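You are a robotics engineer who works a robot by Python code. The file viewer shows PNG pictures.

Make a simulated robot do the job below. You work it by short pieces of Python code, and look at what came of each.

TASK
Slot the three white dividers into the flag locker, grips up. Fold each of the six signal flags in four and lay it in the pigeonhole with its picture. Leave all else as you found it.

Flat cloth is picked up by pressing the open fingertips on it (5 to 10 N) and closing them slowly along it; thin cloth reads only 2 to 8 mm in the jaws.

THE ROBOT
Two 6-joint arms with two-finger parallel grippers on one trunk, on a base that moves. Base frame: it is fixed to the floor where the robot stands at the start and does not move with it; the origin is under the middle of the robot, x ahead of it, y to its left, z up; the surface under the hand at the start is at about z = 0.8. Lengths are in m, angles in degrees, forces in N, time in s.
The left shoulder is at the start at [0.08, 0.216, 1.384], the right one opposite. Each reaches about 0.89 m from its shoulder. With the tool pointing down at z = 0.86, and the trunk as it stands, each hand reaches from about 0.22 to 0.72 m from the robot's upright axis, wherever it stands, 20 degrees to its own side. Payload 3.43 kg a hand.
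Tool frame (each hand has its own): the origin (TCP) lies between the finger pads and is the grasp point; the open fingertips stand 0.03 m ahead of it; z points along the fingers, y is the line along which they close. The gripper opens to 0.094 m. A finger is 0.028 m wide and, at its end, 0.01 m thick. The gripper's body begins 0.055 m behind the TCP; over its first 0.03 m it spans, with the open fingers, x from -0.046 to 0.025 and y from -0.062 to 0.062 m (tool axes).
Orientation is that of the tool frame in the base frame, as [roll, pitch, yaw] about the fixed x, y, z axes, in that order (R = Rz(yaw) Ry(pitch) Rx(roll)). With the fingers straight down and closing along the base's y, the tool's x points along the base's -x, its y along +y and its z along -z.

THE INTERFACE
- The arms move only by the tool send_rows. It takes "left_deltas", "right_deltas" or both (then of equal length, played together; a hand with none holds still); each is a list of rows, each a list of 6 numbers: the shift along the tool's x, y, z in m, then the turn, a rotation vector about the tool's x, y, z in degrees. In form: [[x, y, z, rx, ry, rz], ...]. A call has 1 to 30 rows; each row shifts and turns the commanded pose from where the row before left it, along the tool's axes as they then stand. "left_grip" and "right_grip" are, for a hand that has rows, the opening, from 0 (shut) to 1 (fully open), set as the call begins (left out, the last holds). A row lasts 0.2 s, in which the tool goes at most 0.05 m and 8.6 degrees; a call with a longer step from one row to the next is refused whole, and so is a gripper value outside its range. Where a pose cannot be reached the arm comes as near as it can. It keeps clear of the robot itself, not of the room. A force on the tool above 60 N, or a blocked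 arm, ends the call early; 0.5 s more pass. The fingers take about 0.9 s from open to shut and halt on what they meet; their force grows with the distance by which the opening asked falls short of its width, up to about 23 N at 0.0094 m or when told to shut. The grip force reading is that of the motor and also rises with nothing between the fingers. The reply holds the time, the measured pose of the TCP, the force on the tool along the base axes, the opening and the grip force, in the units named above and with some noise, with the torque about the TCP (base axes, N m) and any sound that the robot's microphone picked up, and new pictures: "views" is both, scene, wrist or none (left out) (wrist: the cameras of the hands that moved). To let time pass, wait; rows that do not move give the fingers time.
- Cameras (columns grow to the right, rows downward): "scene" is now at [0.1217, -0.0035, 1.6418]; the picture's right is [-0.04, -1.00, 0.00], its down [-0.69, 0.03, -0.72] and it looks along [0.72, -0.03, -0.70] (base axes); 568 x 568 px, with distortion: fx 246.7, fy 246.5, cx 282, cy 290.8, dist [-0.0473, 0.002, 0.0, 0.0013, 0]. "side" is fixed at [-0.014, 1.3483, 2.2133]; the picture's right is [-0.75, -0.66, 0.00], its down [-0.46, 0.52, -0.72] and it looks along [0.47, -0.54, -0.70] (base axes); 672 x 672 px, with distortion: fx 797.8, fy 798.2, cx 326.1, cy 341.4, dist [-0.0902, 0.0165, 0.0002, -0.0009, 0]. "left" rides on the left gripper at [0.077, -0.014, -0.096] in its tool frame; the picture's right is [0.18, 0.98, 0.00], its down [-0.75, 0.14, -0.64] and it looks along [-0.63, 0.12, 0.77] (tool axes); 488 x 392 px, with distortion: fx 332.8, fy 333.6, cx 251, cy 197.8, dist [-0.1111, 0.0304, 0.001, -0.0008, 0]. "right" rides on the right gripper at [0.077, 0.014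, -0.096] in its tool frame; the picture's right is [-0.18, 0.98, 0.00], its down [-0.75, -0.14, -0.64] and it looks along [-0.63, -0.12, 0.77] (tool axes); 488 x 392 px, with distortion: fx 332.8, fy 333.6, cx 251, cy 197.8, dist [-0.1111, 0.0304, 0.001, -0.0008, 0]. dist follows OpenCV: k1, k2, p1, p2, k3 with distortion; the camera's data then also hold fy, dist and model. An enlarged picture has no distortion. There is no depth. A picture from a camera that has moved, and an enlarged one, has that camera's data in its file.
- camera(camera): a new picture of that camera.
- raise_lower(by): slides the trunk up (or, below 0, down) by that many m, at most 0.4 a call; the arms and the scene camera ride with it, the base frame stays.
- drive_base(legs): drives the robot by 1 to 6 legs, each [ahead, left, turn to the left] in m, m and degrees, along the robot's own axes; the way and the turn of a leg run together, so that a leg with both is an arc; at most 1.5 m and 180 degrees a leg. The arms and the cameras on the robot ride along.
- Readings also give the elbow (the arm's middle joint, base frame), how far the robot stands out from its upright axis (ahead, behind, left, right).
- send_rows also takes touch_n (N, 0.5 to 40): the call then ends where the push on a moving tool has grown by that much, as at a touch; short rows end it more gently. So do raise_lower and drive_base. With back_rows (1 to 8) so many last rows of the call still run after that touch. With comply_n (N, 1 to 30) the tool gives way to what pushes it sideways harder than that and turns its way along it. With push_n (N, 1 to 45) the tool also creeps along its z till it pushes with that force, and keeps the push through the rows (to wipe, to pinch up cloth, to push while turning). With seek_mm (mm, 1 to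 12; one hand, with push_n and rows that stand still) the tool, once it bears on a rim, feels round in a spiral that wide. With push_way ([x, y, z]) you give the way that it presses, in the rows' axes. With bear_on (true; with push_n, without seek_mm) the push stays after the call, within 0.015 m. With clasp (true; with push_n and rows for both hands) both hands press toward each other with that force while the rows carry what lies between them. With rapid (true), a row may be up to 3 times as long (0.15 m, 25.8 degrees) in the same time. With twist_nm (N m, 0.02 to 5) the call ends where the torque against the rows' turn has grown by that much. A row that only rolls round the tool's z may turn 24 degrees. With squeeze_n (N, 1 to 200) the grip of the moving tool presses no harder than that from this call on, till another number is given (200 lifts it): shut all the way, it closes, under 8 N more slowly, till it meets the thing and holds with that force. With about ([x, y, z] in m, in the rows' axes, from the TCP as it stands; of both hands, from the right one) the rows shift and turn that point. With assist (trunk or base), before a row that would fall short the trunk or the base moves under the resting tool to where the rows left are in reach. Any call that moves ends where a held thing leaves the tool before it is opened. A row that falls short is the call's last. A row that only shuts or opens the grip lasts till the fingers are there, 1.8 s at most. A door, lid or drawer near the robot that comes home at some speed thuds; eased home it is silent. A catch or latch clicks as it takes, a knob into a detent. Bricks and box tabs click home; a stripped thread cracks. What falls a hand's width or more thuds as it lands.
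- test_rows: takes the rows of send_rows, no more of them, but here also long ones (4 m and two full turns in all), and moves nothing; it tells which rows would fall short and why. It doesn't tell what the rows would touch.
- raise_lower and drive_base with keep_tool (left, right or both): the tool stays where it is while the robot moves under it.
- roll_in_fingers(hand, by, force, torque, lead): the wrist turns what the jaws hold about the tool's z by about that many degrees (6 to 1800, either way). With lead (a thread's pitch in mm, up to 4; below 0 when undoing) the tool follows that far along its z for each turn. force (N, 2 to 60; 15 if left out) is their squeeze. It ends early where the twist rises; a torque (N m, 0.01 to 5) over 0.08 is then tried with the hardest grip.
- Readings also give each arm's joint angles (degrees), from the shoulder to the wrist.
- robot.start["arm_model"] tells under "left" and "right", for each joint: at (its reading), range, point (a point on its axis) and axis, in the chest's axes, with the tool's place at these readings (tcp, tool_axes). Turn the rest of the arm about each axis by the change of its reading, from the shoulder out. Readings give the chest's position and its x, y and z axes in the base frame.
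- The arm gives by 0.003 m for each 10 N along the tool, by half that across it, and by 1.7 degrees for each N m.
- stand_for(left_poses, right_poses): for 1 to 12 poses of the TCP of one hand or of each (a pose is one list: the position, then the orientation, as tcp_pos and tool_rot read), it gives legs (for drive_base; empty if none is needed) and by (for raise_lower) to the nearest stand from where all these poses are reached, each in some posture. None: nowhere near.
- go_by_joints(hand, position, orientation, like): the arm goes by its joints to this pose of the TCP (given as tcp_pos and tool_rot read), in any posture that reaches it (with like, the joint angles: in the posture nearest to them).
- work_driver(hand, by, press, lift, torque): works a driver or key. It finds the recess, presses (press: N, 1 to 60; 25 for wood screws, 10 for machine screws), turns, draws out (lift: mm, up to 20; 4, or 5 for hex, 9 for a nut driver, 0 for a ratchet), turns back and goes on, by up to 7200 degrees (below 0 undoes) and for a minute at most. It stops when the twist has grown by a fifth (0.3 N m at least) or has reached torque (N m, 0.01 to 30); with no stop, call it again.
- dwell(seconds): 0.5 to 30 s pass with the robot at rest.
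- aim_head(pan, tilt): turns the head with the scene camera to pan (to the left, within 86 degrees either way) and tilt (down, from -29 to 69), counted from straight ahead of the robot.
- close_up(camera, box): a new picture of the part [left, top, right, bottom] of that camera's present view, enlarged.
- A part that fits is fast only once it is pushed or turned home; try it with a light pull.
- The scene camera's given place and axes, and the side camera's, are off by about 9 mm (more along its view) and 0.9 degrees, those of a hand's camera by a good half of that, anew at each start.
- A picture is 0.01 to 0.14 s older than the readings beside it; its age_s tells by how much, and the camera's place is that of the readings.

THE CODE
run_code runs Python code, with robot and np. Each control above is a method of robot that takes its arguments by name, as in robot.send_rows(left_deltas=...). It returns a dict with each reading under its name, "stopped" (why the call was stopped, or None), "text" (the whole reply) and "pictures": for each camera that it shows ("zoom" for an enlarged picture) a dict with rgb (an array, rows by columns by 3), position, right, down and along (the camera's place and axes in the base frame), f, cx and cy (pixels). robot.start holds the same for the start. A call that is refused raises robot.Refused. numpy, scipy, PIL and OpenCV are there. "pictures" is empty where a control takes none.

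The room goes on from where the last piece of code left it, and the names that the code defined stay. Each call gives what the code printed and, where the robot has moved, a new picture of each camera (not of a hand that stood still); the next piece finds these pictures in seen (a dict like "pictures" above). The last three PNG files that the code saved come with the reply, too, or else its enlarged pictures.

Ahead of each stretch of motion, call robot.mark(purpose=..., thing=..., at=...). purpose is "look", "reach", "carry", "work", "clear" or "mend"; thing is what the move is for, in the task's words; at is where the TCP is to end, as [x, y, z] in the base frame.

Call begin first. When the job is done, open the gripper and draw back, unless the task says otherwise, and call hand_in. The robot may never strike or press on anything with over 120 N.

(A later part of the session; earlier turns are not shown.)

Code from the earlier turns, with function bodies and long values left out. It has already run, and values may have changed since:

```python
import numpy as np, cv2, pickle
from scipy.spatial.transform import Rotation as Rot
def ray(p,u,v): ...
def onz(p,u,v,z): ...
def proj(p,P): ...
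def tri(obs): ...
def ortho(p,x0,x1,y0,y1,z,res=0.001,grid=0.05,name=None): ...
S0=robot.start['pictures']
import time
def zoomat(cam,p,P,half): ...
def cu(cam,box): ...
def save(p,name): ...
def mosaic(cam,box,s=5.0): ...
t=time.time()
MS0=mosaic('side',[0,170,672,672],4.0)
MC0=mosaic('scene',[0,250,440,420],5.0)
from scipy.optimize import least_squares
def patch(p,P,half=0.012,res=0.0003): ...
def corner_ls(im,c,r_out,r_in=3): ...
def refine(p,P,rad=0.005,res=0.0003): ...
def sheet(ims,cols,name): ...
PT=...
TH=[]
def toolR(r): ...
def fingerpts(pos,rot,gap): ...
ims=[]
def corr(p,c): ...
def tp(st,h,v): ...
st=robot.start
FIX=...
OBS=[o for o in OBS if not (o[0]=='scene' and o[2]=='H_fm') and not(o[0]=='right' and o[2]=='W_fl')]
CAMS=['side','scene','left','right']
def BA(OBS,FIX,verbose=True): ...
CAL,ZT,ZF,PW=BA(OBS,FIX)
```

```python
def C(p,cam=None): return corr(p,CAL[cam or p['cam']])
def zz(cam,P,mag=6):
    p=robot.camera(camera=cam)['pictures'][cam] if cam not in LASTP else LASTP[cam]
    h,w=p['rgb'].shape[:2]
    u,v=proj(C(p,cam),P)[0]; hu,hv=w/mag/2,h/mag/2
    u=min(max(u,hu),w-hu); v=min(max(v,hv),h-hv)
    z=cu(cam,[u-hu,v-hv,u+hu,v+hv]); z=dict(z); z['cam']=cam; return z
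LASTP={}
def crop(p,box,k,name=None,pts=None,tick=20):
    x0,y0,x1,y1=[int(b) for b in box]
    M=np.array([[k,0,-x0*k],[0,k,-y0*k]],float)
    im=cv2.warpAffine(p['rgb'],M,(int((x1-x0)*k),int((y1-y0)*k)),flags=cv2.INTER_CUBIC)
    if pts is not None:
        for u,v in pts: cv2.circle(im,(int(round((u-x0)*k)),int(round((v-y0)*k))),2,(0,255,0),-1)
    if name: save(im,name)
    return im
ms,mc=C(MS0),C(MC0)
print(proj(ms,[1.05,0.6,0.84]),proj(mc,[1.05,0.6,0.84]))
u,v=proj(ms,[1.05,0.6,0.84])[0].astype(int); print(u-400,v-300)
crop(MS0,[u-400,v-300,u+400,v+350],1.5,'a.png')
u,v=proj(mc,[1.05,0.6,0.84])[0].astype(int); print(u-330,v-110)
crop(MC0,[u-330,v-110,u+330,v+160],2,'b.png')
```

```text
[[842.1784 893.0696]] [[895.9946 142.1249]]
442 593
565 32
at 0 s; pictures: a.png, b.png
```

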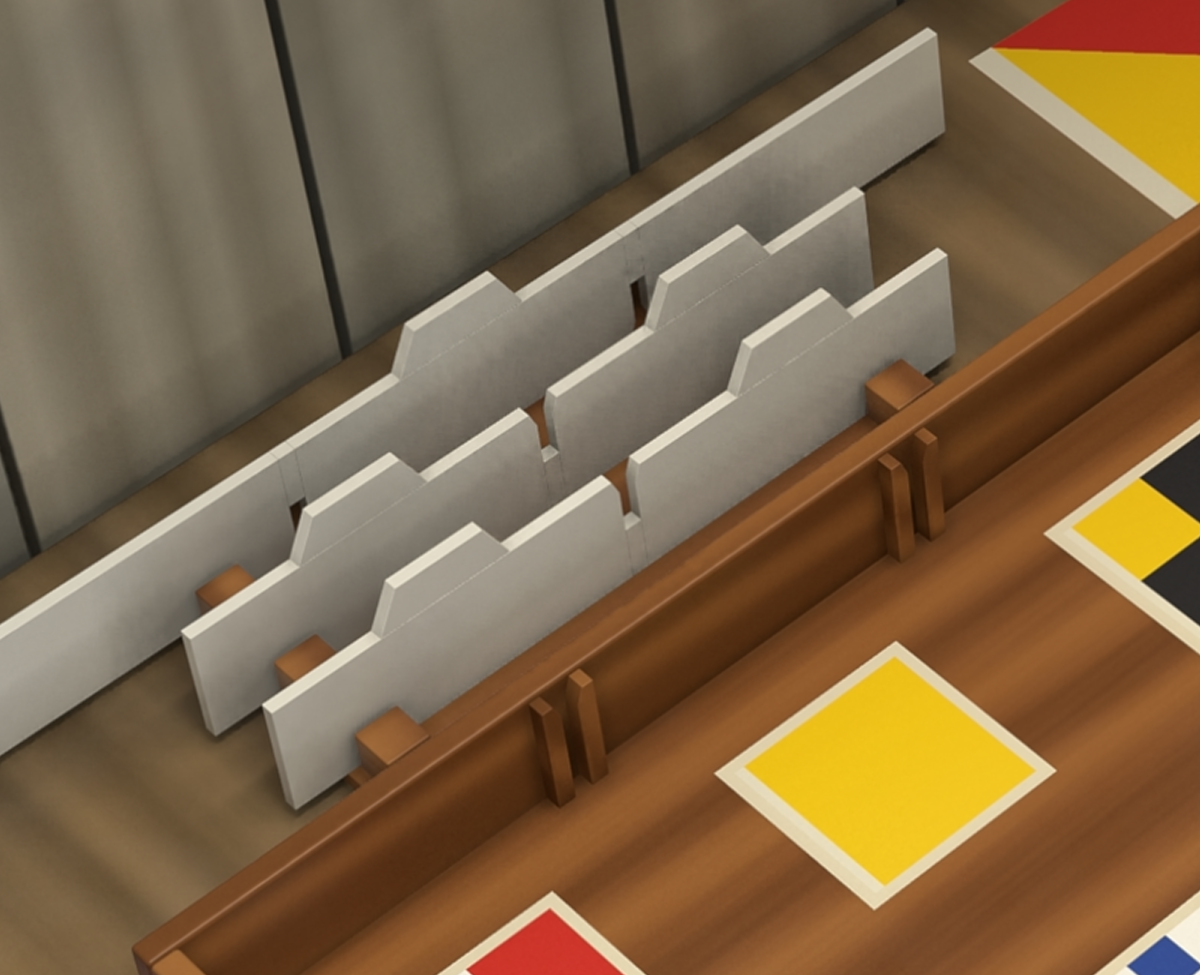

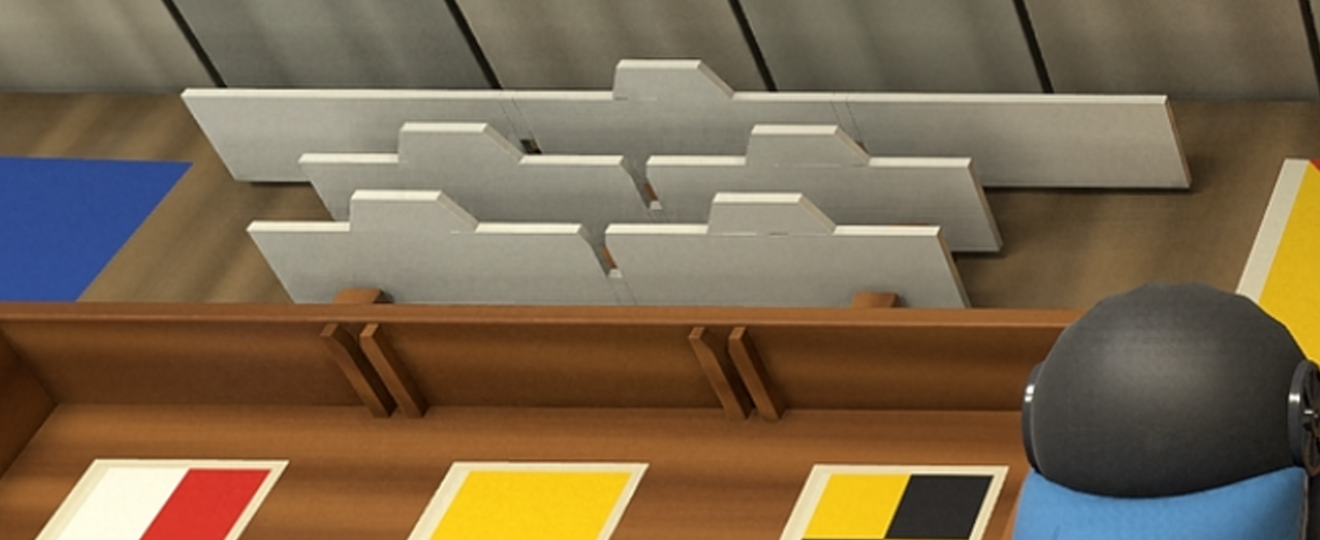

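```python
def A(u,v): return (ms,442+u/1.5,593+v/1.5)
def B(u,v): return (mc,565+u/2,32+v/2)
labs=np.array([PW['l%s%d'%(a,i)] for a in 'HQL' for i in (1,2,3,4)])
e=np.mean([PW['lH%d'%i]-PW['lL%d'%i] for i in (1,2,3,4)],0); YAW=-np.degrees(np.arctan2(e[0],e[1]))
LC=np.mean([PW['lH1'],PW['lH2'],PW['lL1'],PW['lL2'],PW['lQ1'],PW['lQ2']],0)
RL=Rot.from_euler('z',YAW,degrees=True).as_matrix()
LC=(np.mean([PW['lL%d'%i] for i in (1,2,3,4)],0)+np.mean([PW['lP%d'%i] for i in (1,2,3,4)],0))/2+e/2; LC[2]=0
print(YAW,LC)
def toL(P): return RL.T@(np.array(P)-LC)
def frL(p): return RL@np.array(p,float)+LC
for n,a,b in [('s1 TL front',(272,714),(254,232)),('s1 TL back',(262,705),(247,222)),('s1 TR front',(947,254),(941,237)),('s1 TR back',(938,248),(938,226)),
 ('s1 notchL front',(614,483),(586,234)),('s1 notchR front',(638,464),(610,234)),('s1 tabL TL front',(393,586),(358,200)),('s1 tabR TR front',(829,295),(805,203)),
 ('s2 TL front',(191,641),(305,164)),('s2 TR front',(864,192),(973,168)),('s2 notchL',(529,414),(627,165)),('s2 notchR',(555,396),(651,165)),
 ('L TR front',(936,35),(1168,104)),('L TR back',(927,28),(1165,95)),('L BR front',(945,131),(1190,186)),('L tab TL',(414,327),(623,69)),('L tab TR',(495,277),(703,69)),
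 ('rim back-left outer',(133,948),None),('guide1 L bottom',(559,807),(375,417)),('guide1 R bottom',(593,784),(410,417)),('guide2 L bottom',(900,563),(735,419)),('guide2 R bottom',(930,541),(768,420)),
 ('g1L top',(541,714),(321,336)),('g1R top',(581,686),(361,335))]:
    if b is None: print(n,toL(onz(*A(*a),0.87))); continue
    P,r=tri([A(*a),B(*b)]); print(n,toL(P),r)
print('L TL front',toL(onz(*B(188,97),0.865)))
```

```text
-3.069358699563919 [0.7892 0.6264 0.    ]
s1 TL front [0.2298 0.1632 0.8594] [0.0001, 0.0001]
s1 TL back [0.2318 0.1652 0.8642] [0.0002, 0.0002]
s1 TR front [ 0.2292 -0.1658  0.8602] [0.0005, 0.0005]
s1 TR back [ 0.2328 -0.164   0.8632] [0.0002, 0.0002]
s1 notchL front [0.2296 0.0043 0.8593] [0.0002, 0.0002]
s1 notchR front [ 0.2295 -0.0077  0.8602] [0.0002, 0.0002]
s1 tabL TL front [0.2305 0.104  0.88  ] [0.0006, 0.0006]
s1 tabR TR front [ 0.2306 -0.1068  0.8794] [0.0001, 0.0001]
s2 TL front [0.2798 0.1633 0.8592] [0.0001, 0.0001]
s2 TR front [ 0.2797 -0.1661  0.8602] [0.0004, 0.0004]
s2 notchL [0.2806 0.0047 0.8595] [0.0001, 0.0001]
s2 notchR [ 0.28   -0.0077  0.8604] [0.0003, 0.0003]
L TR front [ 0.3298 -0.2496  0.86  ] [0.0, 0.0]
L TR back [ 0.3333 -0.2479  0.8629] [0.0001, 0.0001]
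L BR front [ 0.3287 -0.2489  0.8063] [0.0004, 0.0004]
L tab TL [0.3303 0.0181 0.8807] [0.0008, 0.0008]
L tab TR [ 0.3308 -0.0214  0.88  ] [0.0003, 0.0003]
rim back-left outer [0.1707 0.263  0.87  ]
guide1 L bottom [0.1582 0.0955 0.8074] [0.0001, 0.0001]
guide1 R bottom [0.1586 0.0795 0.8068] [0.0002, 0.0002]
guide2 L bottom [ 0.1595 -0.0736  0.806 ] [0.0003, 0.0003]
guide2 R bottom [ 0.1594 -0.0893  0.806 ] [0.0001, 0.0001]
g1L top [0.1582 0.0956 0.861 ] [0.0004, 0.0004]
g1R top [0.1582 0.0772 0.8614] [0.0001, 0.0001]
L TL front [0.3242 0.2414 0.865 ]
at 0 s; pictures: none, as the robot has not moved
```

```python
sd=C(S0['side'],'side')
for P in ([0,0,0],[0,0,.3],[0,0,.8],[0.1,0,.8],[0.2,0,0.8],[0.3,0,0.2],[0.25,0.35,0.8],[0.4,0.35,0.8]): print(P,proj(sd,P))
z=cu('side',[440,440,672,672]);save(z,'a.png')
z=cu('side',[0,500,172,672]);save(z,'b.png')
z=cu('scene',[0,320,248,568]);save(z,'c.png')
def pose(p,yaw): return list(p)+[180,0,yaw]
ps=[pose(frL([0.333,0,0.872]),86.9),pose(frL([0.333,0,0.96]),86.9),pose(frL([0,0,0.96]),86.9),pose(frL([0,0,0.872]),86.9),pose(frL([0,0.0845,0.95]),176.9),pose(frL([0,-0.0845,0.95]),176.9)]
r=robot.stand_for(left_poses=[[float(v) for v in p] for p in ps]); print(r)
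```

```text
[0, 0, 0] [[633.4213 645.3436]]
[0, 0, 0.3] [[664.49   594.7198]]
[0, 0, 0.8] [[731.9375 482.0254]]
[0.1, 0, 0.8] [[689.7945 458.5466]]
[0.2, 0, 0.8] [[649.2584 436.018 ]]
[0.3, 0, 0.2] [[558.6039 550.8853]]
[0.25, 0.35, 0.8] [[553.5532 522.774 ]]
[0.4, 0.35, 0.8] [[493.1717 484.2191]]
{'stopped': None, 'text': 'legs: None\nby: None', 'legs': None, 'by': None, 'pictures': {}}
at 0 s; pictures: scene, side, a.png, b.png, c.png
```

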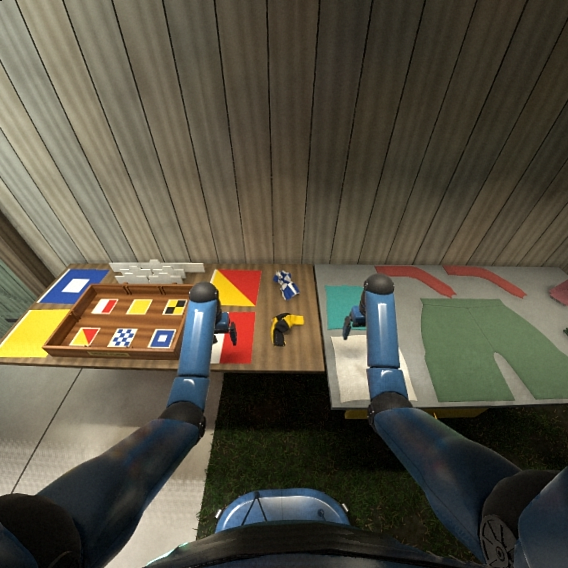

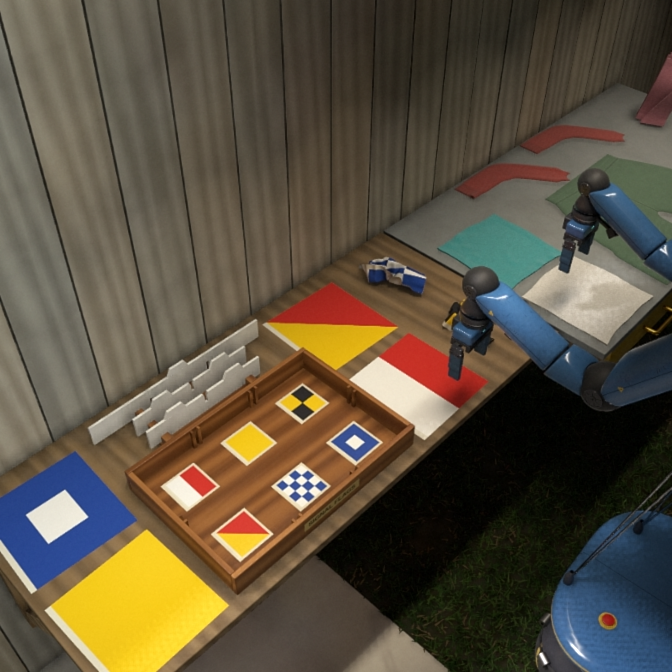

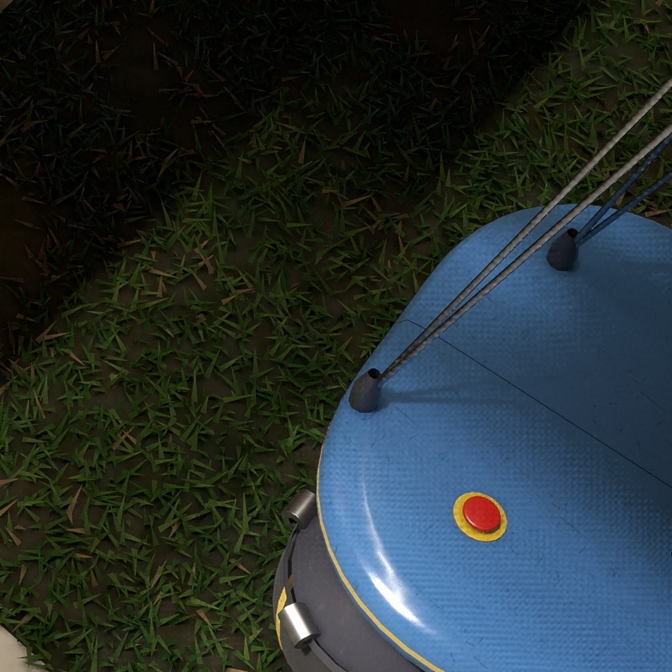

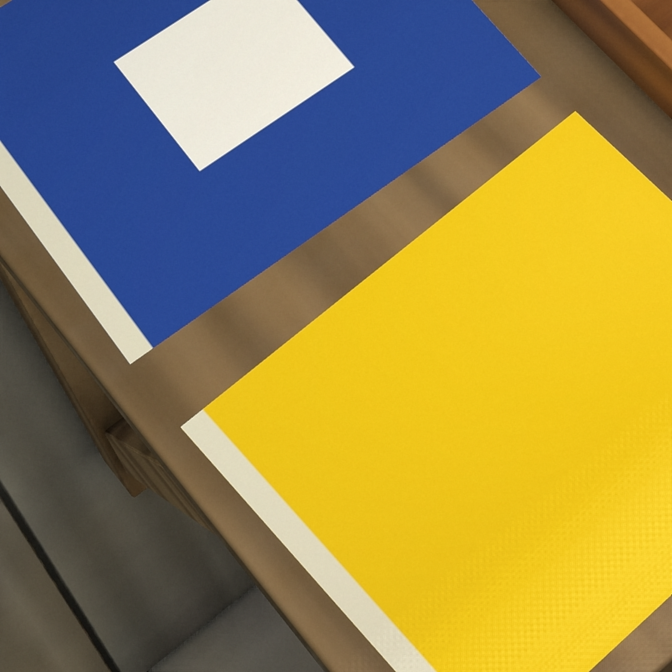

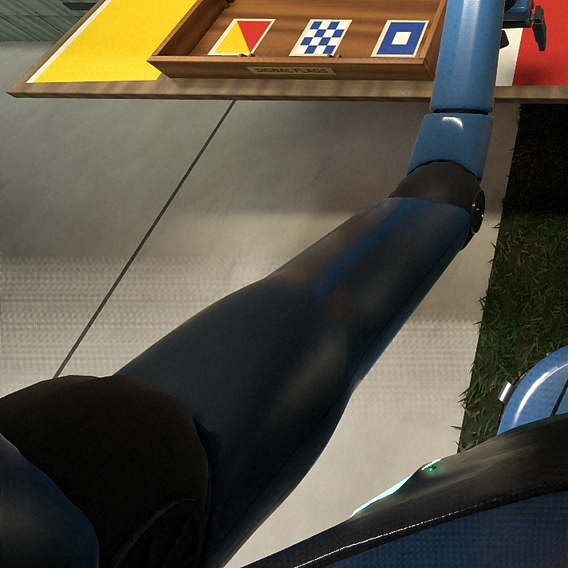

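```python
robot.mark(purpose='reach',thing='first short white divider',at=[0.92,0.60,0.952])
r=robot.drive_base(legs=[[0.32,0.42,-3.0]]); print(r['text'])
ST=r
```

```text
time_s: 3.9
left_tcp_pos: [0.9289, 0.5812, 0.9527]
left_tool_rot: [179.9, -0.1, 177.3]
left_ft_force: [-0.7, 1.3, -2.1]
left_moment: [-0.08, -0.02, -0.1]
left_finger_gap: 0.094
left_grasp_force: 0.2
left_joint angles: [-2.4, 27.8, 0.0, 82.7, 0.0, -110.6, 2.4]
left_elbow: [0.62, 0.61, 1.081]
right_tcp_pos: [0.9004, 0.1047, 0.9693]
right_tool_rot: [179.9, 0.0, 177.3]
right_ft_force: [0.8, 1.1, 0.4]
right_moment: [-0.13, -0.01, -0.09]
right_finger_gap: 0.094
right_grasp_force: 0.0
right_joint angles: [7.6, 28.2, 0.0, 85.2, 0.0, -113.5, -7.6]
right_elbow: [0.6, 0.16, 1.082]
trunk travel left (down, up): [-0.716, 0.124]
robot x, y, heading: [0.3283, 0.4154, -2.8]
stands out: [0.64, 0.41, 0.38, 0.37]
chest position: [0.3289, 0.4146, 1.3841]
chest axes: [[0.9989, -0.0471, 0.0004], [0.0471, 0.9989, 0.001], [-0.0005, -0.0009, 1.0]]
head pan, tilt: [-2.2, 44.0]
at 4 s; pictures: scene, right, left, side
```

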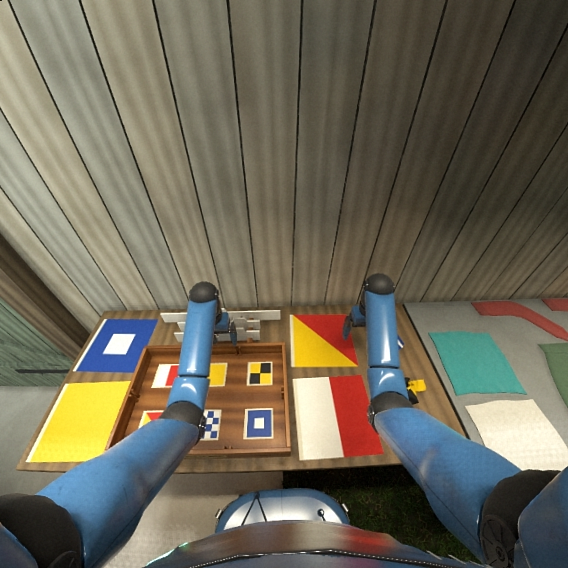

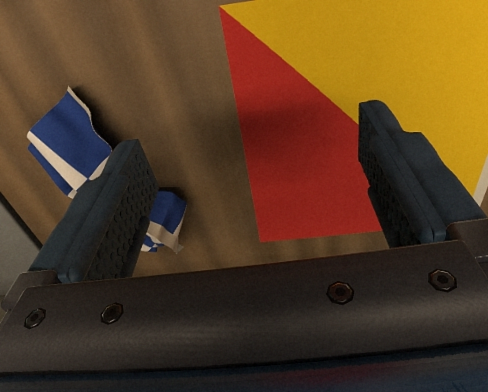

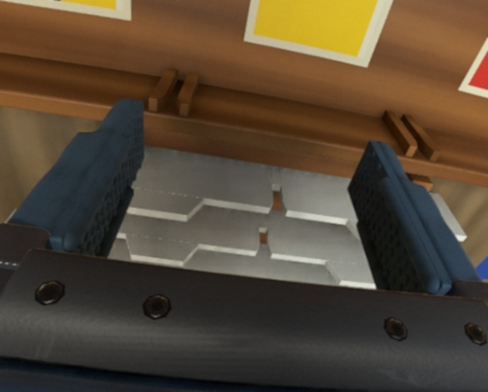

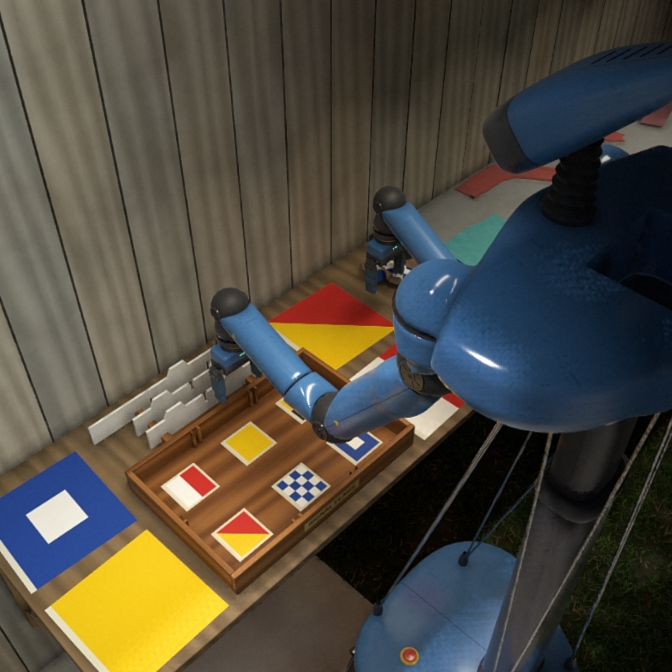

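```python
S1=dict(seen)
sd=C(S1['side'],'side')
rx,ry,rh=ST['robot x, y, heading']; RB=Rot.from_euler('z',rh,degrees=True).as_matrix()
def inrob(P): return RB.T@(np.array(P)-[rx,ry,0])
for z in (0.25,0.3,0.35): print('anchor L',inrob(onz(sd,378,612,z)),'anchor R',inrob(onz(sd,464,562,z)))
for (u,v) in [(400,577),(430,531),(460,486),(500,425)]:
    o,d=ray(sd,u,v); o=inrob(o); d=RB.T@d
    print([np.round(o+d*(y-o[1])/d[1],3) for y in (0.05,0.1,0.15)])
print('table edge',toL(onz(sd,440,445,0.8)),toL(onz(sd,300,560,0.8)), 'robot',toL([rx,ry,0]))
MC1=mosaic('scene',[15,300,440,475],5.0)
mc1=C(MC1)
ortho(mc1,0.5,1.25,-0.3,1.25,0.8,0.0012,0.1,'o2.png')
def addobs(cam,p,names,rad=0.005):
    q=C(p,cam)
    for k in names:
        uv=refine(q,PW[k],rad); OBS.append((cam,p,k,uv)); print(cam,k,(onz(q,*uv,PW[k][2])-PW[k])[:2]*1000)
TH=[]
addobs('scene',MC1,['O_nr','H_fr','H_nm','H_fm','H_nl','Q_fl','Q_nr','P_nl','P_fr','P_s1','P_s2','P_s3','P_s4','lH1','lH4','lL1','lL2','lL3','lL4','lP1','lP2','lP3','lP4','lN2','lQ2','lQ3'])
addobs('left',S1['left'],['lQ1','lQ2','lL1','lH2'])
addobs('right',S1['right'],['O_nr','O_fr'],0.008)
sheet(TH,12,'a.png')
```

```text
anchor L [0.2274 0.1054 0.25  ] anchor R [ 0.1551 -0.1713  0.25  ]
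anchor L [0.2118 0.126  0.3   ] anchor R [ 0.1414 -0.1436  0.3   ]
anchor L [0.1963 0.1466 0.35  ] anchor R [ 0.1277 -0.1159  0.35  ]
[array([0.21 , 0.05 , 0.384]), array([0.175, 0.1  , 0.49 ]), array([0.141, 0.15 , 0.595])]
[array([0.144, 0.05 , 0.668]), array([0.114, 0.1  , 0.757]), array([0.083, 0.15 , 0.846])]
[array([0.092, 0.05 , 0.889]), array([0.064, 0.1  , 0.966]), array([0.037, 0.15 , 1.042])]
[array([0.036, 0.05 , 1.125]), array([0.012, 0.1  , 1.188]), array([-0.012,  0.15 ,  1.251])]
table edge [-0.2231 -0.3009  0.8   ] [-0.2078  0.1225  0.8   ] robot [-0.4489 -0.2354  0.    ]
scene O_nr [-0.6318 -1.2655]
scene H_fr [-0.3267 -1.4179]
scene H_nm [-0.4139 -1.1569]
scene H_fm [-0.613  -1.3458]
scene H_nl [-0.2469 -1.6145]
scene Q_fl [-0.7057 -1.7193]
scene Q_nr [ 0.2172 -1.1473]
scene P_nl [-0.74   -1.7554]
scene P_fr [-0.769 -1.545]
scene P_s1 [-0.8396 -1.7465]
scene P_s2 [-0.6899 -1.6866]
scene P_s3 [-0.7383 -1.6086]
scene P_s4 [-0.6331 -1.8638]
scene lH1 [-0.7075 -1.6718]
scene lH4 [-0.5536 -1.5491]
scene lL1 [-0.8398 -1.4032]
scene lL2 [-0.7668 -1.4378]
scene lL3 [-0.5344 -1.324 ]
scene lL4 [-0.5729 -1.4367]
scene lP1 [-0.6144 -1.6351]
scene lP2 [-0.4935 -1.3102]
scene lP3 [-0.5334 -1.1763]
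scene lP4 [-0.3599 -1.4203]
scene lN2 [-0.5647 -1.3528]
scene lQ2 [-0.6885 -1.3709]
scene lQ3 [-0.5207 -1.3677]
left lQ1 [-0.6169 -1.3211]
left lQ2 [-0.5578 -1.2585]
left lL1 [-0.6349 -1.3037]
left lH2 [-0.8903 -1.2238]
right O_nr [-8.7949 -9.9482]
right O_fr [-1.8905 -2.741 ]
at 4 s; pictures: o2.png, a.png
```

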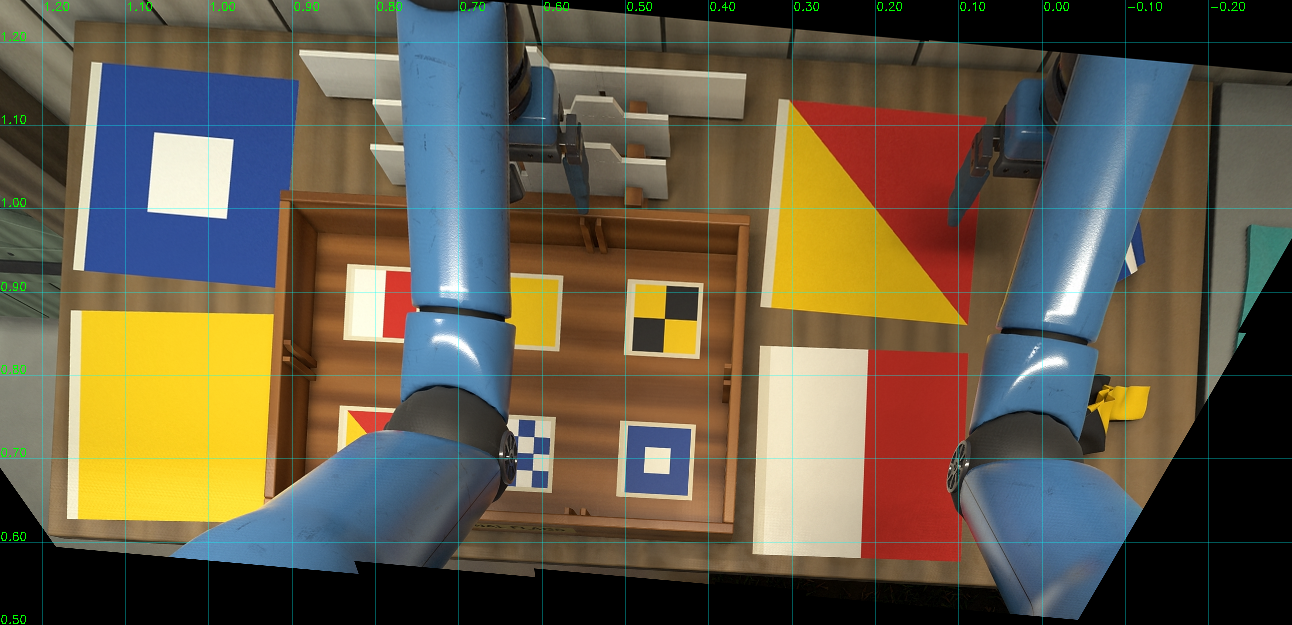

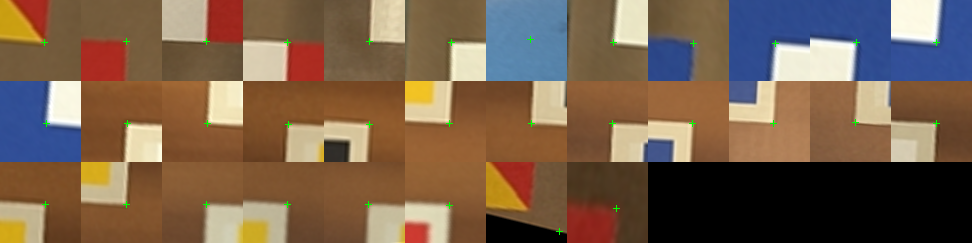

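```python
OBS=[o for o in OBS if not (o[1] is MC1 and o[2]=='Q_nr') and not(o[1] is S1['right'] and o[2]=='O_nr')]
OBS.append(('right',S1['right'],'O_nr',np.array([219.5,5.5])))
CAL,ZT,ZF,PW=BA(OBS,FIX)
e=np.mean([PW['lH%d'%i]-PW['lL%d'%i] for i in (1,2,3,4)],0); YAW=-np.degrees(np.arctan2(e[0],e[1]))
RL=Rot.from_euler('z',YAW,degrees=True).as_matrix()
LC=(np.mean([PW['lL%d'%i] for i in (1,2,3,4)],0)+np.mean([PW['lP%d'%i] for i in (1,2,3,4)],0))/2+e/2; LC[2]=0
print(YAW,LC,np.linalg.norm(e),np.linalg.norm(PW['H_nl']-PW['H_nr']))
sd=C(S1['side'],'side'); s_r=dict(sd); s_r['position']=inrob(sd['position'])
for k in('right','down','along'): s_r[k]=RB.T@sd[k]
print(tri([(sd,566.4,578),(s_r,378,609)]),tri([(sd,634.4,528.7),(s_r,464,559)]))
# stay: plane through start-view line, intersect with the new view's rays
o,d1=ray(sd,440+385/2.897,440+378/2.897); _,d2=ray(sd,671.5,440+85/2.897); n=np.cross(d1,d2)
for (u,v) in [(400,577),(430,531),(460,486),(500,425)]:
    o2,d=ray(s_r,u,v); print(o2+d*((o-o2)@n)/(d@n))
mc1=C(MC1); ms=C(MS0); mc=C(MC0)
z=cu('side',[350,400,560,610]); save(z,'a.png')
sc=C(S1['scene'],'scene')
print([toL(onz(sc,u,v,0.8)) for u,v in[(300,467),(380,463),(60,468)]])
```

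```text
side [-0.0035 -0.0003  0.0112] [ 0.1664 -0.2718  0.0467]
scene [-0.0042  0.0041 -0.0027] [-1.0624  0.1531  0.2366]
left [-0.0002  0.0003  0.0037] [-0.3007 -0.2453 -0.1347]
right [-0.0006 -0.0011  0.0005] [-0.0209  0.1968 -0.4362]
zt,zf [0.7996 0.8087] cost 7.616361819243639
[]
[-0.2618 -0.2262 -0.2151  0.2819  0.0092  0.1873 -0.2703  0.3428 -0.2254
  0.169   0.9968 -0.2083]
-3.1157575199450616 [0.7889 0.6247 0.    ] 0.3329753685174823 0.24993309461426305
(array([0.2315, 0.1004, 0.261 ]), [0.0008, 0.0008]) (array([ 0.1638, -0.1855,  0.2392]), [0.0015, 0.0015])
[0.1968 0.0683 0.4271]
[0.1467 0.0464 0.6639]
[0.1064 0.0242 0.8514]
[0.0609 0.001  1.064 ]
[array([-0.2045, -0.2869,  0.8   ]), array([-0.2057, -0.5184,  0.8   ]), array([-0.2015,  0.4159,  0.8   ])]
at 4 s; pictures: a.png
```

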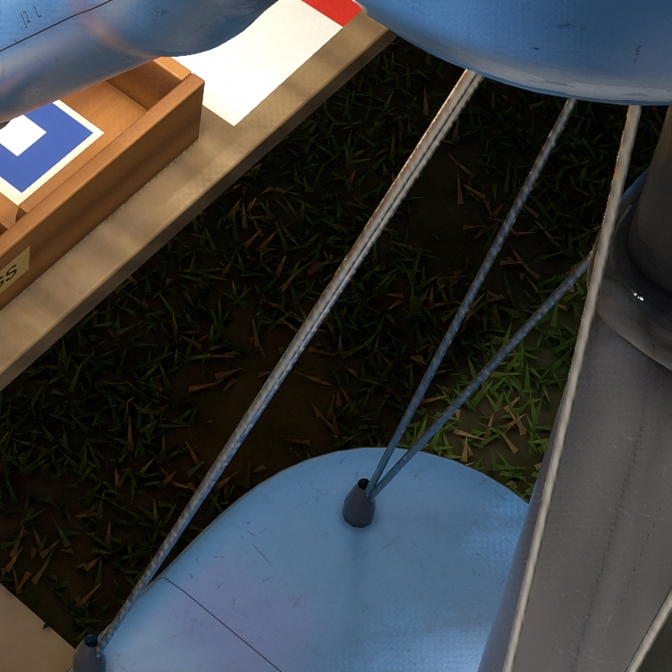

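```python
from scipy.interpolate import PchipInterpolator
from scipy.spatial.transform import Slerp
def Rd(yaw=0,tilt=0,roll=0):
    # fingers down; yaw 0 = closing along the locker's y, camera toward the robot. tilt>0: fingers lean to tool -x
    return Rot.from_euler('z',YAW+yaw,degrees=True).as_matrix()@np.diag([-1.,1,-1])@Rot.from_euler('y',-tilt,degrees=True).as_matrix()@Rot.from_euler('x',roll,degrees=True).as_matrix()
def cur(h): return np.array(ST[h+'_tcp_pos']),toolR(ST[h+'_tool_rot'])
def show(r,hands=('left','right')):
    s='t=%.1f stop=%s H=%.3f base=%s'%(r['time_s'],r['stopped'],r['chest position'][2],r['robot x, y, heading'])
    for h in hands:
        s+='\n %s L=%s rot=%s F=%s gap=%.4f gf=%.1f J=%s'%(h,toL(r[h+'_tcp_pos']),r[h+'_tool_rot'],r[h+'_ft_force'],r[h+'_finger_gap'],r[h+'_grasp_force'],r[h+'_joint angles'])
    known=('time_s','left_','right_','trunk travel','robot x','stands out','chest ','head pan')
    ex=[l for l in r['text'].split('\n') if not l.startswith(known) or 'mean' in l]
    print(s,*ex,sep='\n')
def dense(p0,R0,wps,N=400):
    P=[p0]+[np.array(w[0],float) for w in wps]; R=[R0]
    for w in wps: R.append(R[-1] if w[1] is None else w[1])
    d=[max(np.linalg.norm(P[i+1]-P[i]),np.degrees(Rot.from_matrix(R[i].T@R[i+1]).magnitude())*0.0055,1e-5) for i in range(len(wps))]
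    return P,R,np.array(d)
def plan(paths,v=0.03,n=None,ease=True,starts=None):
    D={h:dense(*(starts[h] if starts else cur(h)),w) for h,w in paths.items()}
    same=len({len(w) for w in paths.values()})==1
    dm=np.max([x[2] for x in D.values()],0) if same else None
    L=dm.sum() if same else max(x[2].sum() for x in D.values())
    n0=n or max(2,int(np.ceil(L/v))+(1 if ease else 0))
    for n in range(n0,200):
        t=np.arange(n+1)/n
        if ease and n>3:
            w=np.minimum(1,np.minimum(np.arange(n)+.8,np.arange(n)[::-1]+.6)/2.2); t=np.r_[0,np.cumsum(w)/w.sum()]
        out={};ok=True
        for h,(P,R,d) in D.items():
            dd=dm if same else d
            s=np.r_[0,np.cumsum(dd)]/dd.sum(); s[-1]=1; tt=np.clip(t,0,1)
            Q=PchipInterpolator(s,np.array(P))(tt); RR=Slerp(s,Rot.from_matrix(np.array(R)))(tt).as_matrix()
            rows=[list(RR[i].T@(Q[i+1]-Q[i]))+list(np.degrees(Rot.from_matrix(RR[i].T@RR[i+1]).as_rotvec())) for i in range(n)]
            a=np.array(rows)
            if np.linalg.norm(a[:,:3],axis=1).max()>0.049 or np.linalg.norm(a[:,3:],axis=1).max()>8.5: ok=False
            out[h+'_deltas']=[[float(x) for x in r] for r in rows]
        if ok: return out
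def W(x,y,z,R=None): return (frL([x,y,z]),R)
def test(paths,starts=None,**k):
    rows=plan(paths,starts=starts,**k); r=robot.test_rows(**rows); print(len(list(rows.values())[0]),'rows:',r['text']); return r
def go(paths,v=0.03,n=None,ease=True,pad=0,quiet=False,**kw):
    global ST
    rows=plan(paths,v,n,ease)
    for k in rows: rows[k]=rows[k]+[[0.]*6]*pad
    N=len(list(rows.values())[0])
    for i in range(0,N,30):
        ST=robot.send_rows(**{k:r[i:i+30] for k,r in rows.items()},**kw)
        if ST['stopped']: break
    if not quiet: show(ST,list(paths))
    return ST
def still(hands,n=1,quiet=False,**kw):
    global ST
    ST=robot.send_rows(**{h+'_deltas':[[0.]*6]*n for h in hands},**kw)
    if not quiet: show(ST,hands)
    return ST
def mark(p,t,at): robot.mark(purpose=p,thing=t,at=[float(x) for x in frL(at)])
mark('reach','first short white divider',[0.222,-0.03,0.952])
ST=robot.drive_base(legs=[[0.08,0.0,-0.3]]); show(ST)
print(toL(list(ST['robot x, y, heading'][:2])+[0]))
test({'left':[W(0.2325,-0.0015,0.92,Rd(90)),W(0.2325,-0.0015,0.862),W(0.2325,-0.0015,0.945),W(0,-0.0845,0.945,Rd(0)),W(0,-0.0845,0.865)]},v=0.045)
```

```text
t=5.5 stop=None H=1.384 base=[0.4105, 0.4128, -3.0]
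 left L=[ 0.2235 -0.0376  0.9527] rot=[-180.0, 0.0, 177.0] F=[1.0, 0.1, -1.9] gap=0.0940 gf=0.1 J=[-2.4, 27.8, 0.0, 82.7, 0.0, -110.6, 2.4]
 right L=[ 0.2183 -0.5149  0.9699] rot=[180.0, 0.0, 177.0] F=[2.8, -1.0, -2.4] gap=0.0940 gf=0.0 J=[7.6, 28.2, 0.0, 85.2, 0.0, -113.5, -7.6]
[-0.3663 -0.2322  0.    ]
Traceback (most recent call last):
  File "code13", line 62, in <module>
    test({'left':[W(0.2325,-0.0015,0.92,Rd(90)),W(0.2325,-0.0015,0.862),W(0.2325,-0.0015,0.945),W(0,-0.0845,0.945,Rd(0)),W(0,-0.0845,0.865)]},v=0.045)
    ~~~~^^^^^^^^^^^^^^^^^^^^^^^^^^^^^^^^^^^^^^^^^^^^^^^^^^^^^^^^^^^^^^^^^^^^^^^^^^^^^^^^^^^^^^^^^^^^^^^^^^^^^^^^^^^^^^^^^^^^^^^^^^^^^^^^^^^^^^^^^^^^^^
  File "code13", line 42, in test
    rows=plan(paths,starts=starts,**k); r=robot.test_rows(**rows); print(len(list(rows.values())[0]),'rows:',r['text']); return r
                                          ~~~~~~~~~~~~~~~^^^^^^^^
Refused: the rows must be a list of 1 to 30 entries
at 6 s; pictures: scene, right, left, side
```

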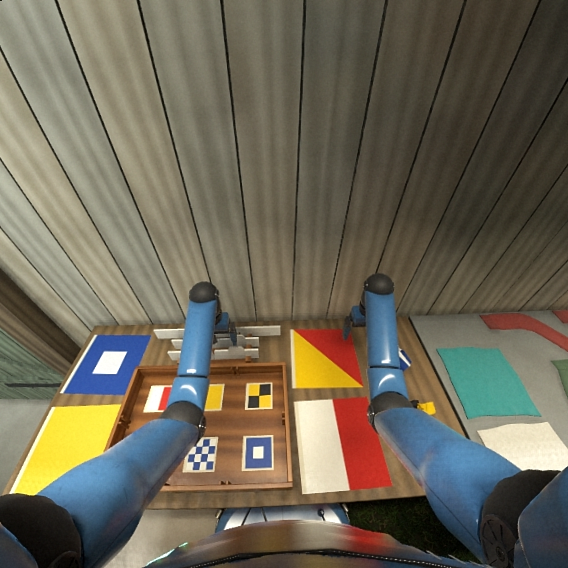

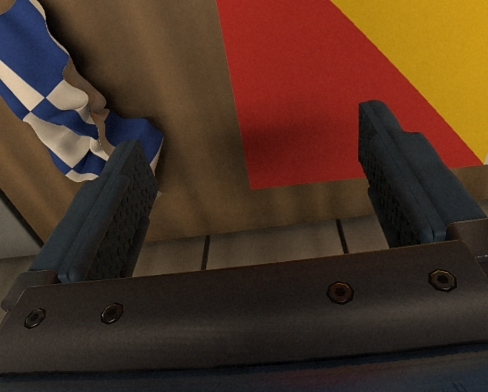

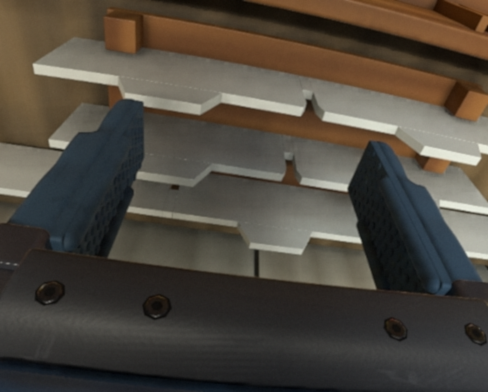

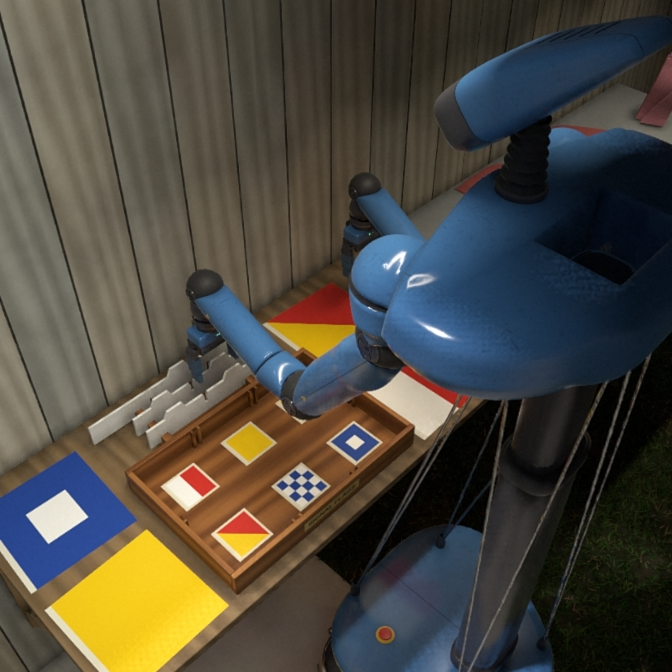

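```python
def test(paths,starts=None):
    out={}
    for h,w in paths.items():
        P,R,d=dense(*(starts[h] if starts else cur(h)),w)
        out[h+'_deltas']=[[float(x) for x in list(R[i].T@(P[i+1]-P[i]))+list(np.degrees(Rot.from_matrix(R[i].T@R[i+1]).as_rotvec()))] for i in range(len(w))]
    r=robot.test_rows(**out); print(r['text']); return r
test({'left':[W(0.2325,-0.0015,0.92,Rd(90)),W(0.2325,-0.0015,0.862),W(0.2325,-0.0015,0.945),W(0,-0.0845,0.945,Rd(0)),W(0,-0.0845,0.865)]})
test({'left':[W(0.333,-0.0015,0.92,Rd(90)),W(0.333,-0.0015,0.872)]})
def draw(p,lines,k=1,box=None,col=(0,255,0)):
    if box is None: box=[0,0,p['rgb'].shape[1],p['rgb'].shape[0]]
    box=[int(b) for b in box]
    im=crop(p,box,k)
    for ln in lines:
        ln=np.array(ln); pts=np.concatenate([np.linspace(ln[i],ln[i+1],8) for i in range(len(ln)-1)])
        uv=(proj(p,pts)-box[:2])*k
        cv2.polylines(im,[np.round(uv*16).astype(np.int32)],False,col,1,cv2.LINE_AA,4)
    return im
def board(xc,yc,hl,z0=0.805,t=0.006,along='y'):
    z1=z0+0.055; f=(lambda a,b,z: frL([xc+a,yc+b,z])) if along=='y' else (lambda a,b,z: frL([xc+b,yc+a,z]))
    return [[f(-t/2,-hl,z0),f(-t/2,-hl,z1),f(-t/2,hl,z1),f(-t/2,hl,z0),f(-t/2,-hl,z0)],[f(-t/2,-hl,z1),f(t/2,-hl,z1),f(t/2,hl,z1),f(-t/2,hl,z1)]]
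for n,a,b in [('s1 TL front',(272,714),(254,232)),('s1 TR front',(947,254),(941,237)),('s2 TL front',(191,641),(305,164)),('s2 TR front',(864,192),(973,168)),('L TR front',(936,35),(1168,104)),('L BR front',(945,131),(1190,186))]:
    P,r=tri([A(*a),B(*b)]); print(n,toL(P),r)
L=board(0.2325,-0.001,0.1645)+board(0.2825,-0.001,0.1645)+board(0.3325,-0.001,0.248)
zl=dict(cu('left',[0,0,488,392]))
save(draw(C(seen['left'],'left'),L,2.5,[0,0,488,280]),'a.png')
z=zz('side',frL([0.27,0.17,0.83]),6); save(draw(C(z),L,1.5),'b.png')
```

```text
left hand would fall short: row 4 (row 4: joint 5 at its end (1 is at the shoulder); short by 0.158 m and 57.0 degrees; another posture of the arm reaches the last pose; with assist the robot looks for a place from which the rows are in reach)
left hand would fall short: row 2 (row 2: the arm is stretched; short by 0.02 m and 0.0 degrees; the last pose is in reach with the trunk moved by -0.05 m; with assist the robot looks for a place from which the rows are in reach)
s1 TL front [0.2291 0.1627 0.8599] [0.0, 0.0]
s1 TR front [ 0.2286 -0.1654  0.8608] [0.0004, 0.0004]
s2 TL front [0.279  0.1628 0.8598] [0.0001, 0.0001]
s2 TR front [ 0.2789 -0.1657  0.8608] [0.0004, 0.0004]
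L TR front [ 0.3288 -0.249   0.8606] [0.0001, 0.0001]
L BR front [ 0.3277 -0.2483  0.807 ] [0.0004, 0.0004]
at 6 s; pictures: scene, side, a.png, b.png
```

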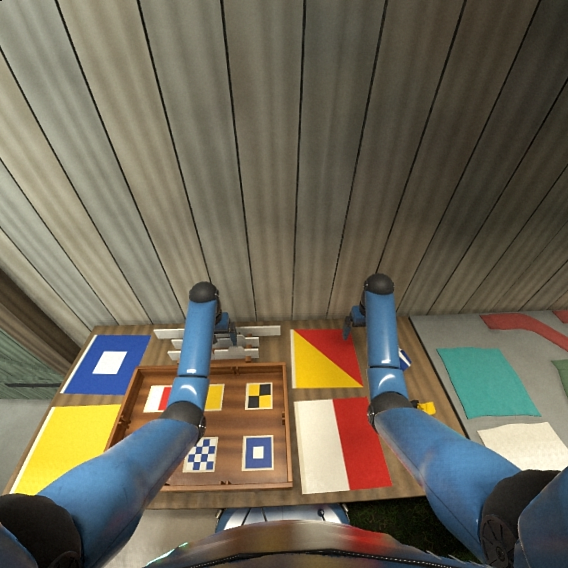

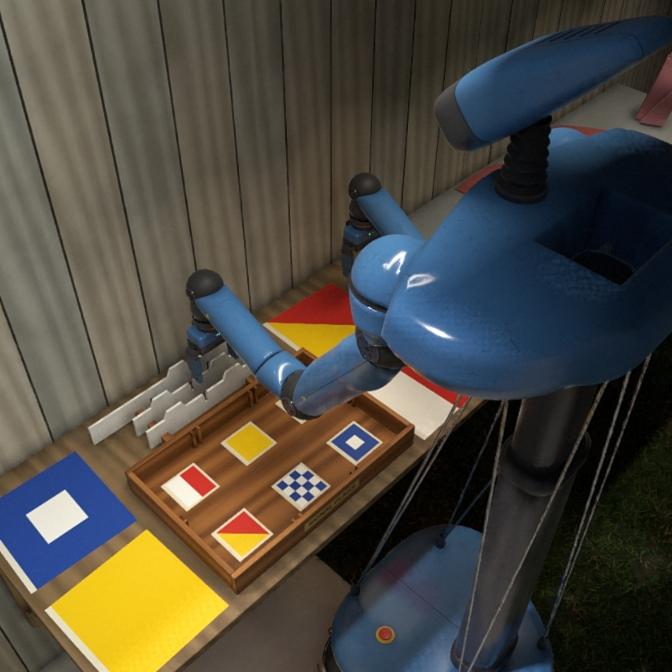

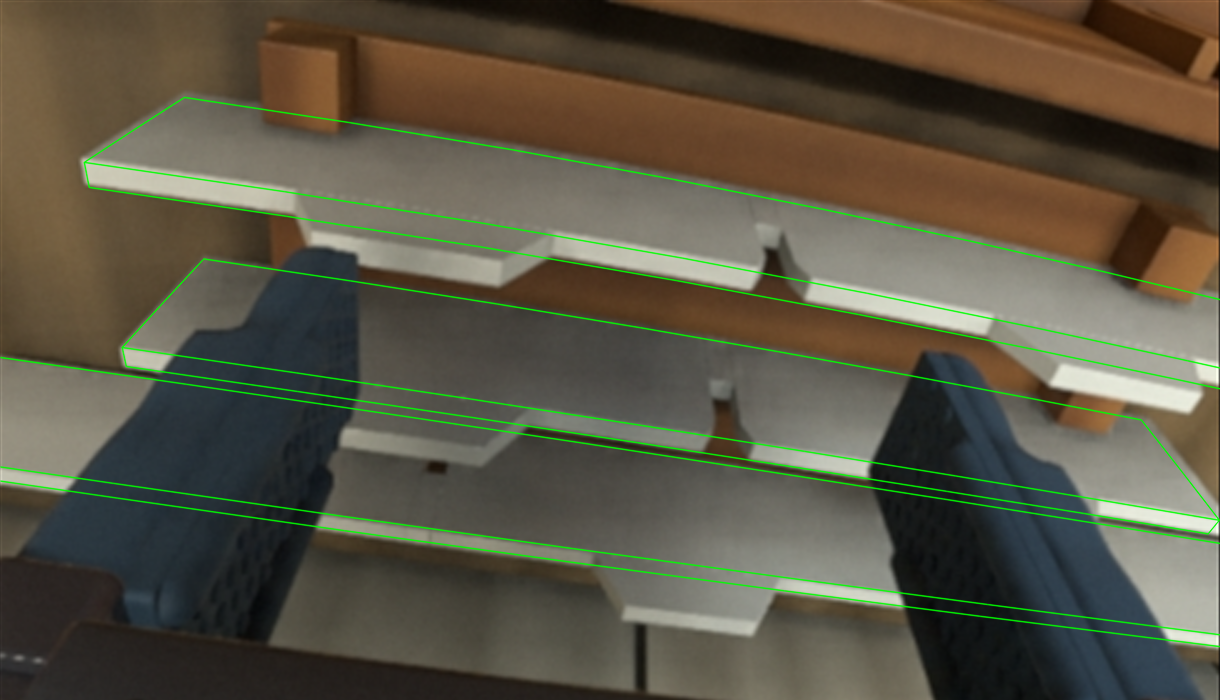

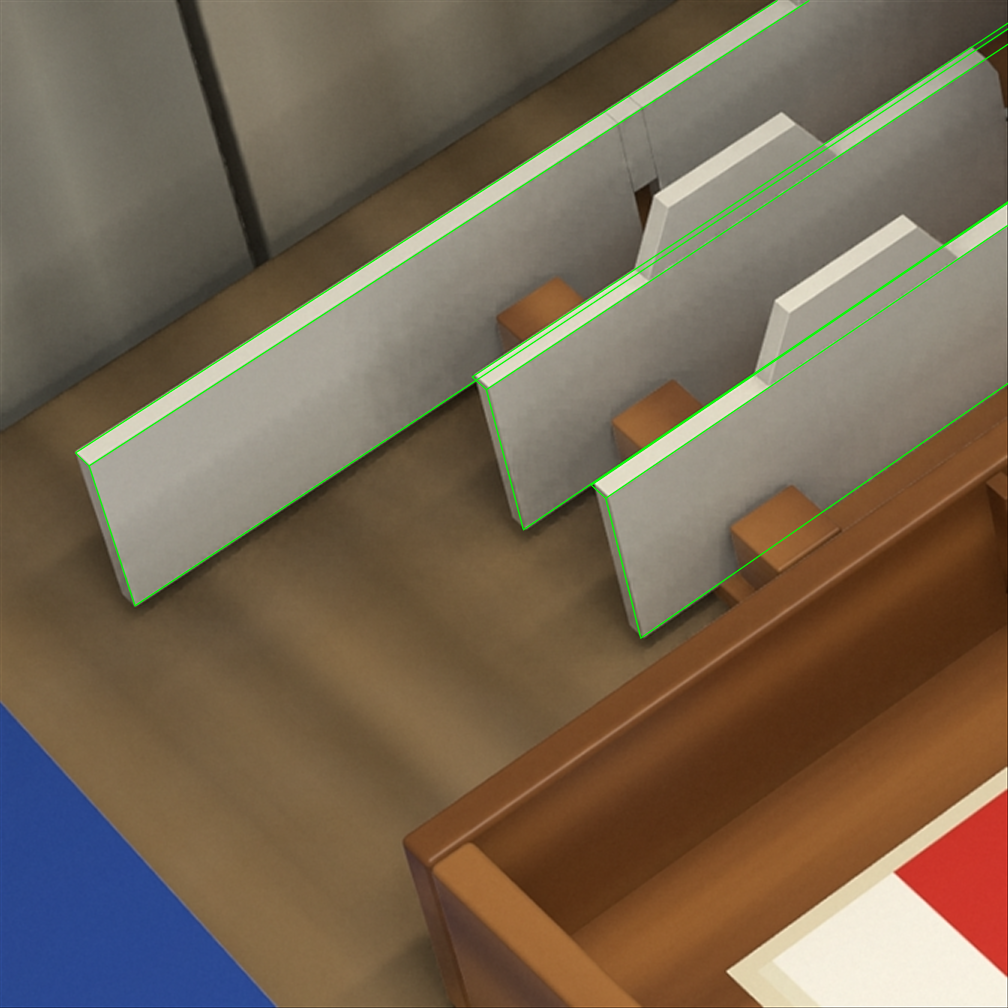

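```python
mark('reach','first short white divider',[0.2328,-0.0005,0.862])
go({'left':[W(0.2328,-0.0005,0.922,Rd(90)),W(0.2328,-0.0005,0.862)]},v=0.04,left_grip=0.36)
z=zz('side',frL([0.2328,0,0.86]),6); save(z,'b.png')
```

```text
t=9.0 stop=None H=1.384 base=[0.4108, 0.4128, -3.0]
 left L=[ 0.2337 -0.001   0.8615] rot=[-179.9, 0.1, -93.0] F=[1.8, 0.3, -1.1] gap=0.0342 gf=0.0 J=[1.7, 27.6, 0.0, 66.6, -0.1, -94.1, 88.4]
left joints allow a turn about the tool's z of: [260.0, -80.0]
at 9 s; pictures: scene, left, side, b.png
```

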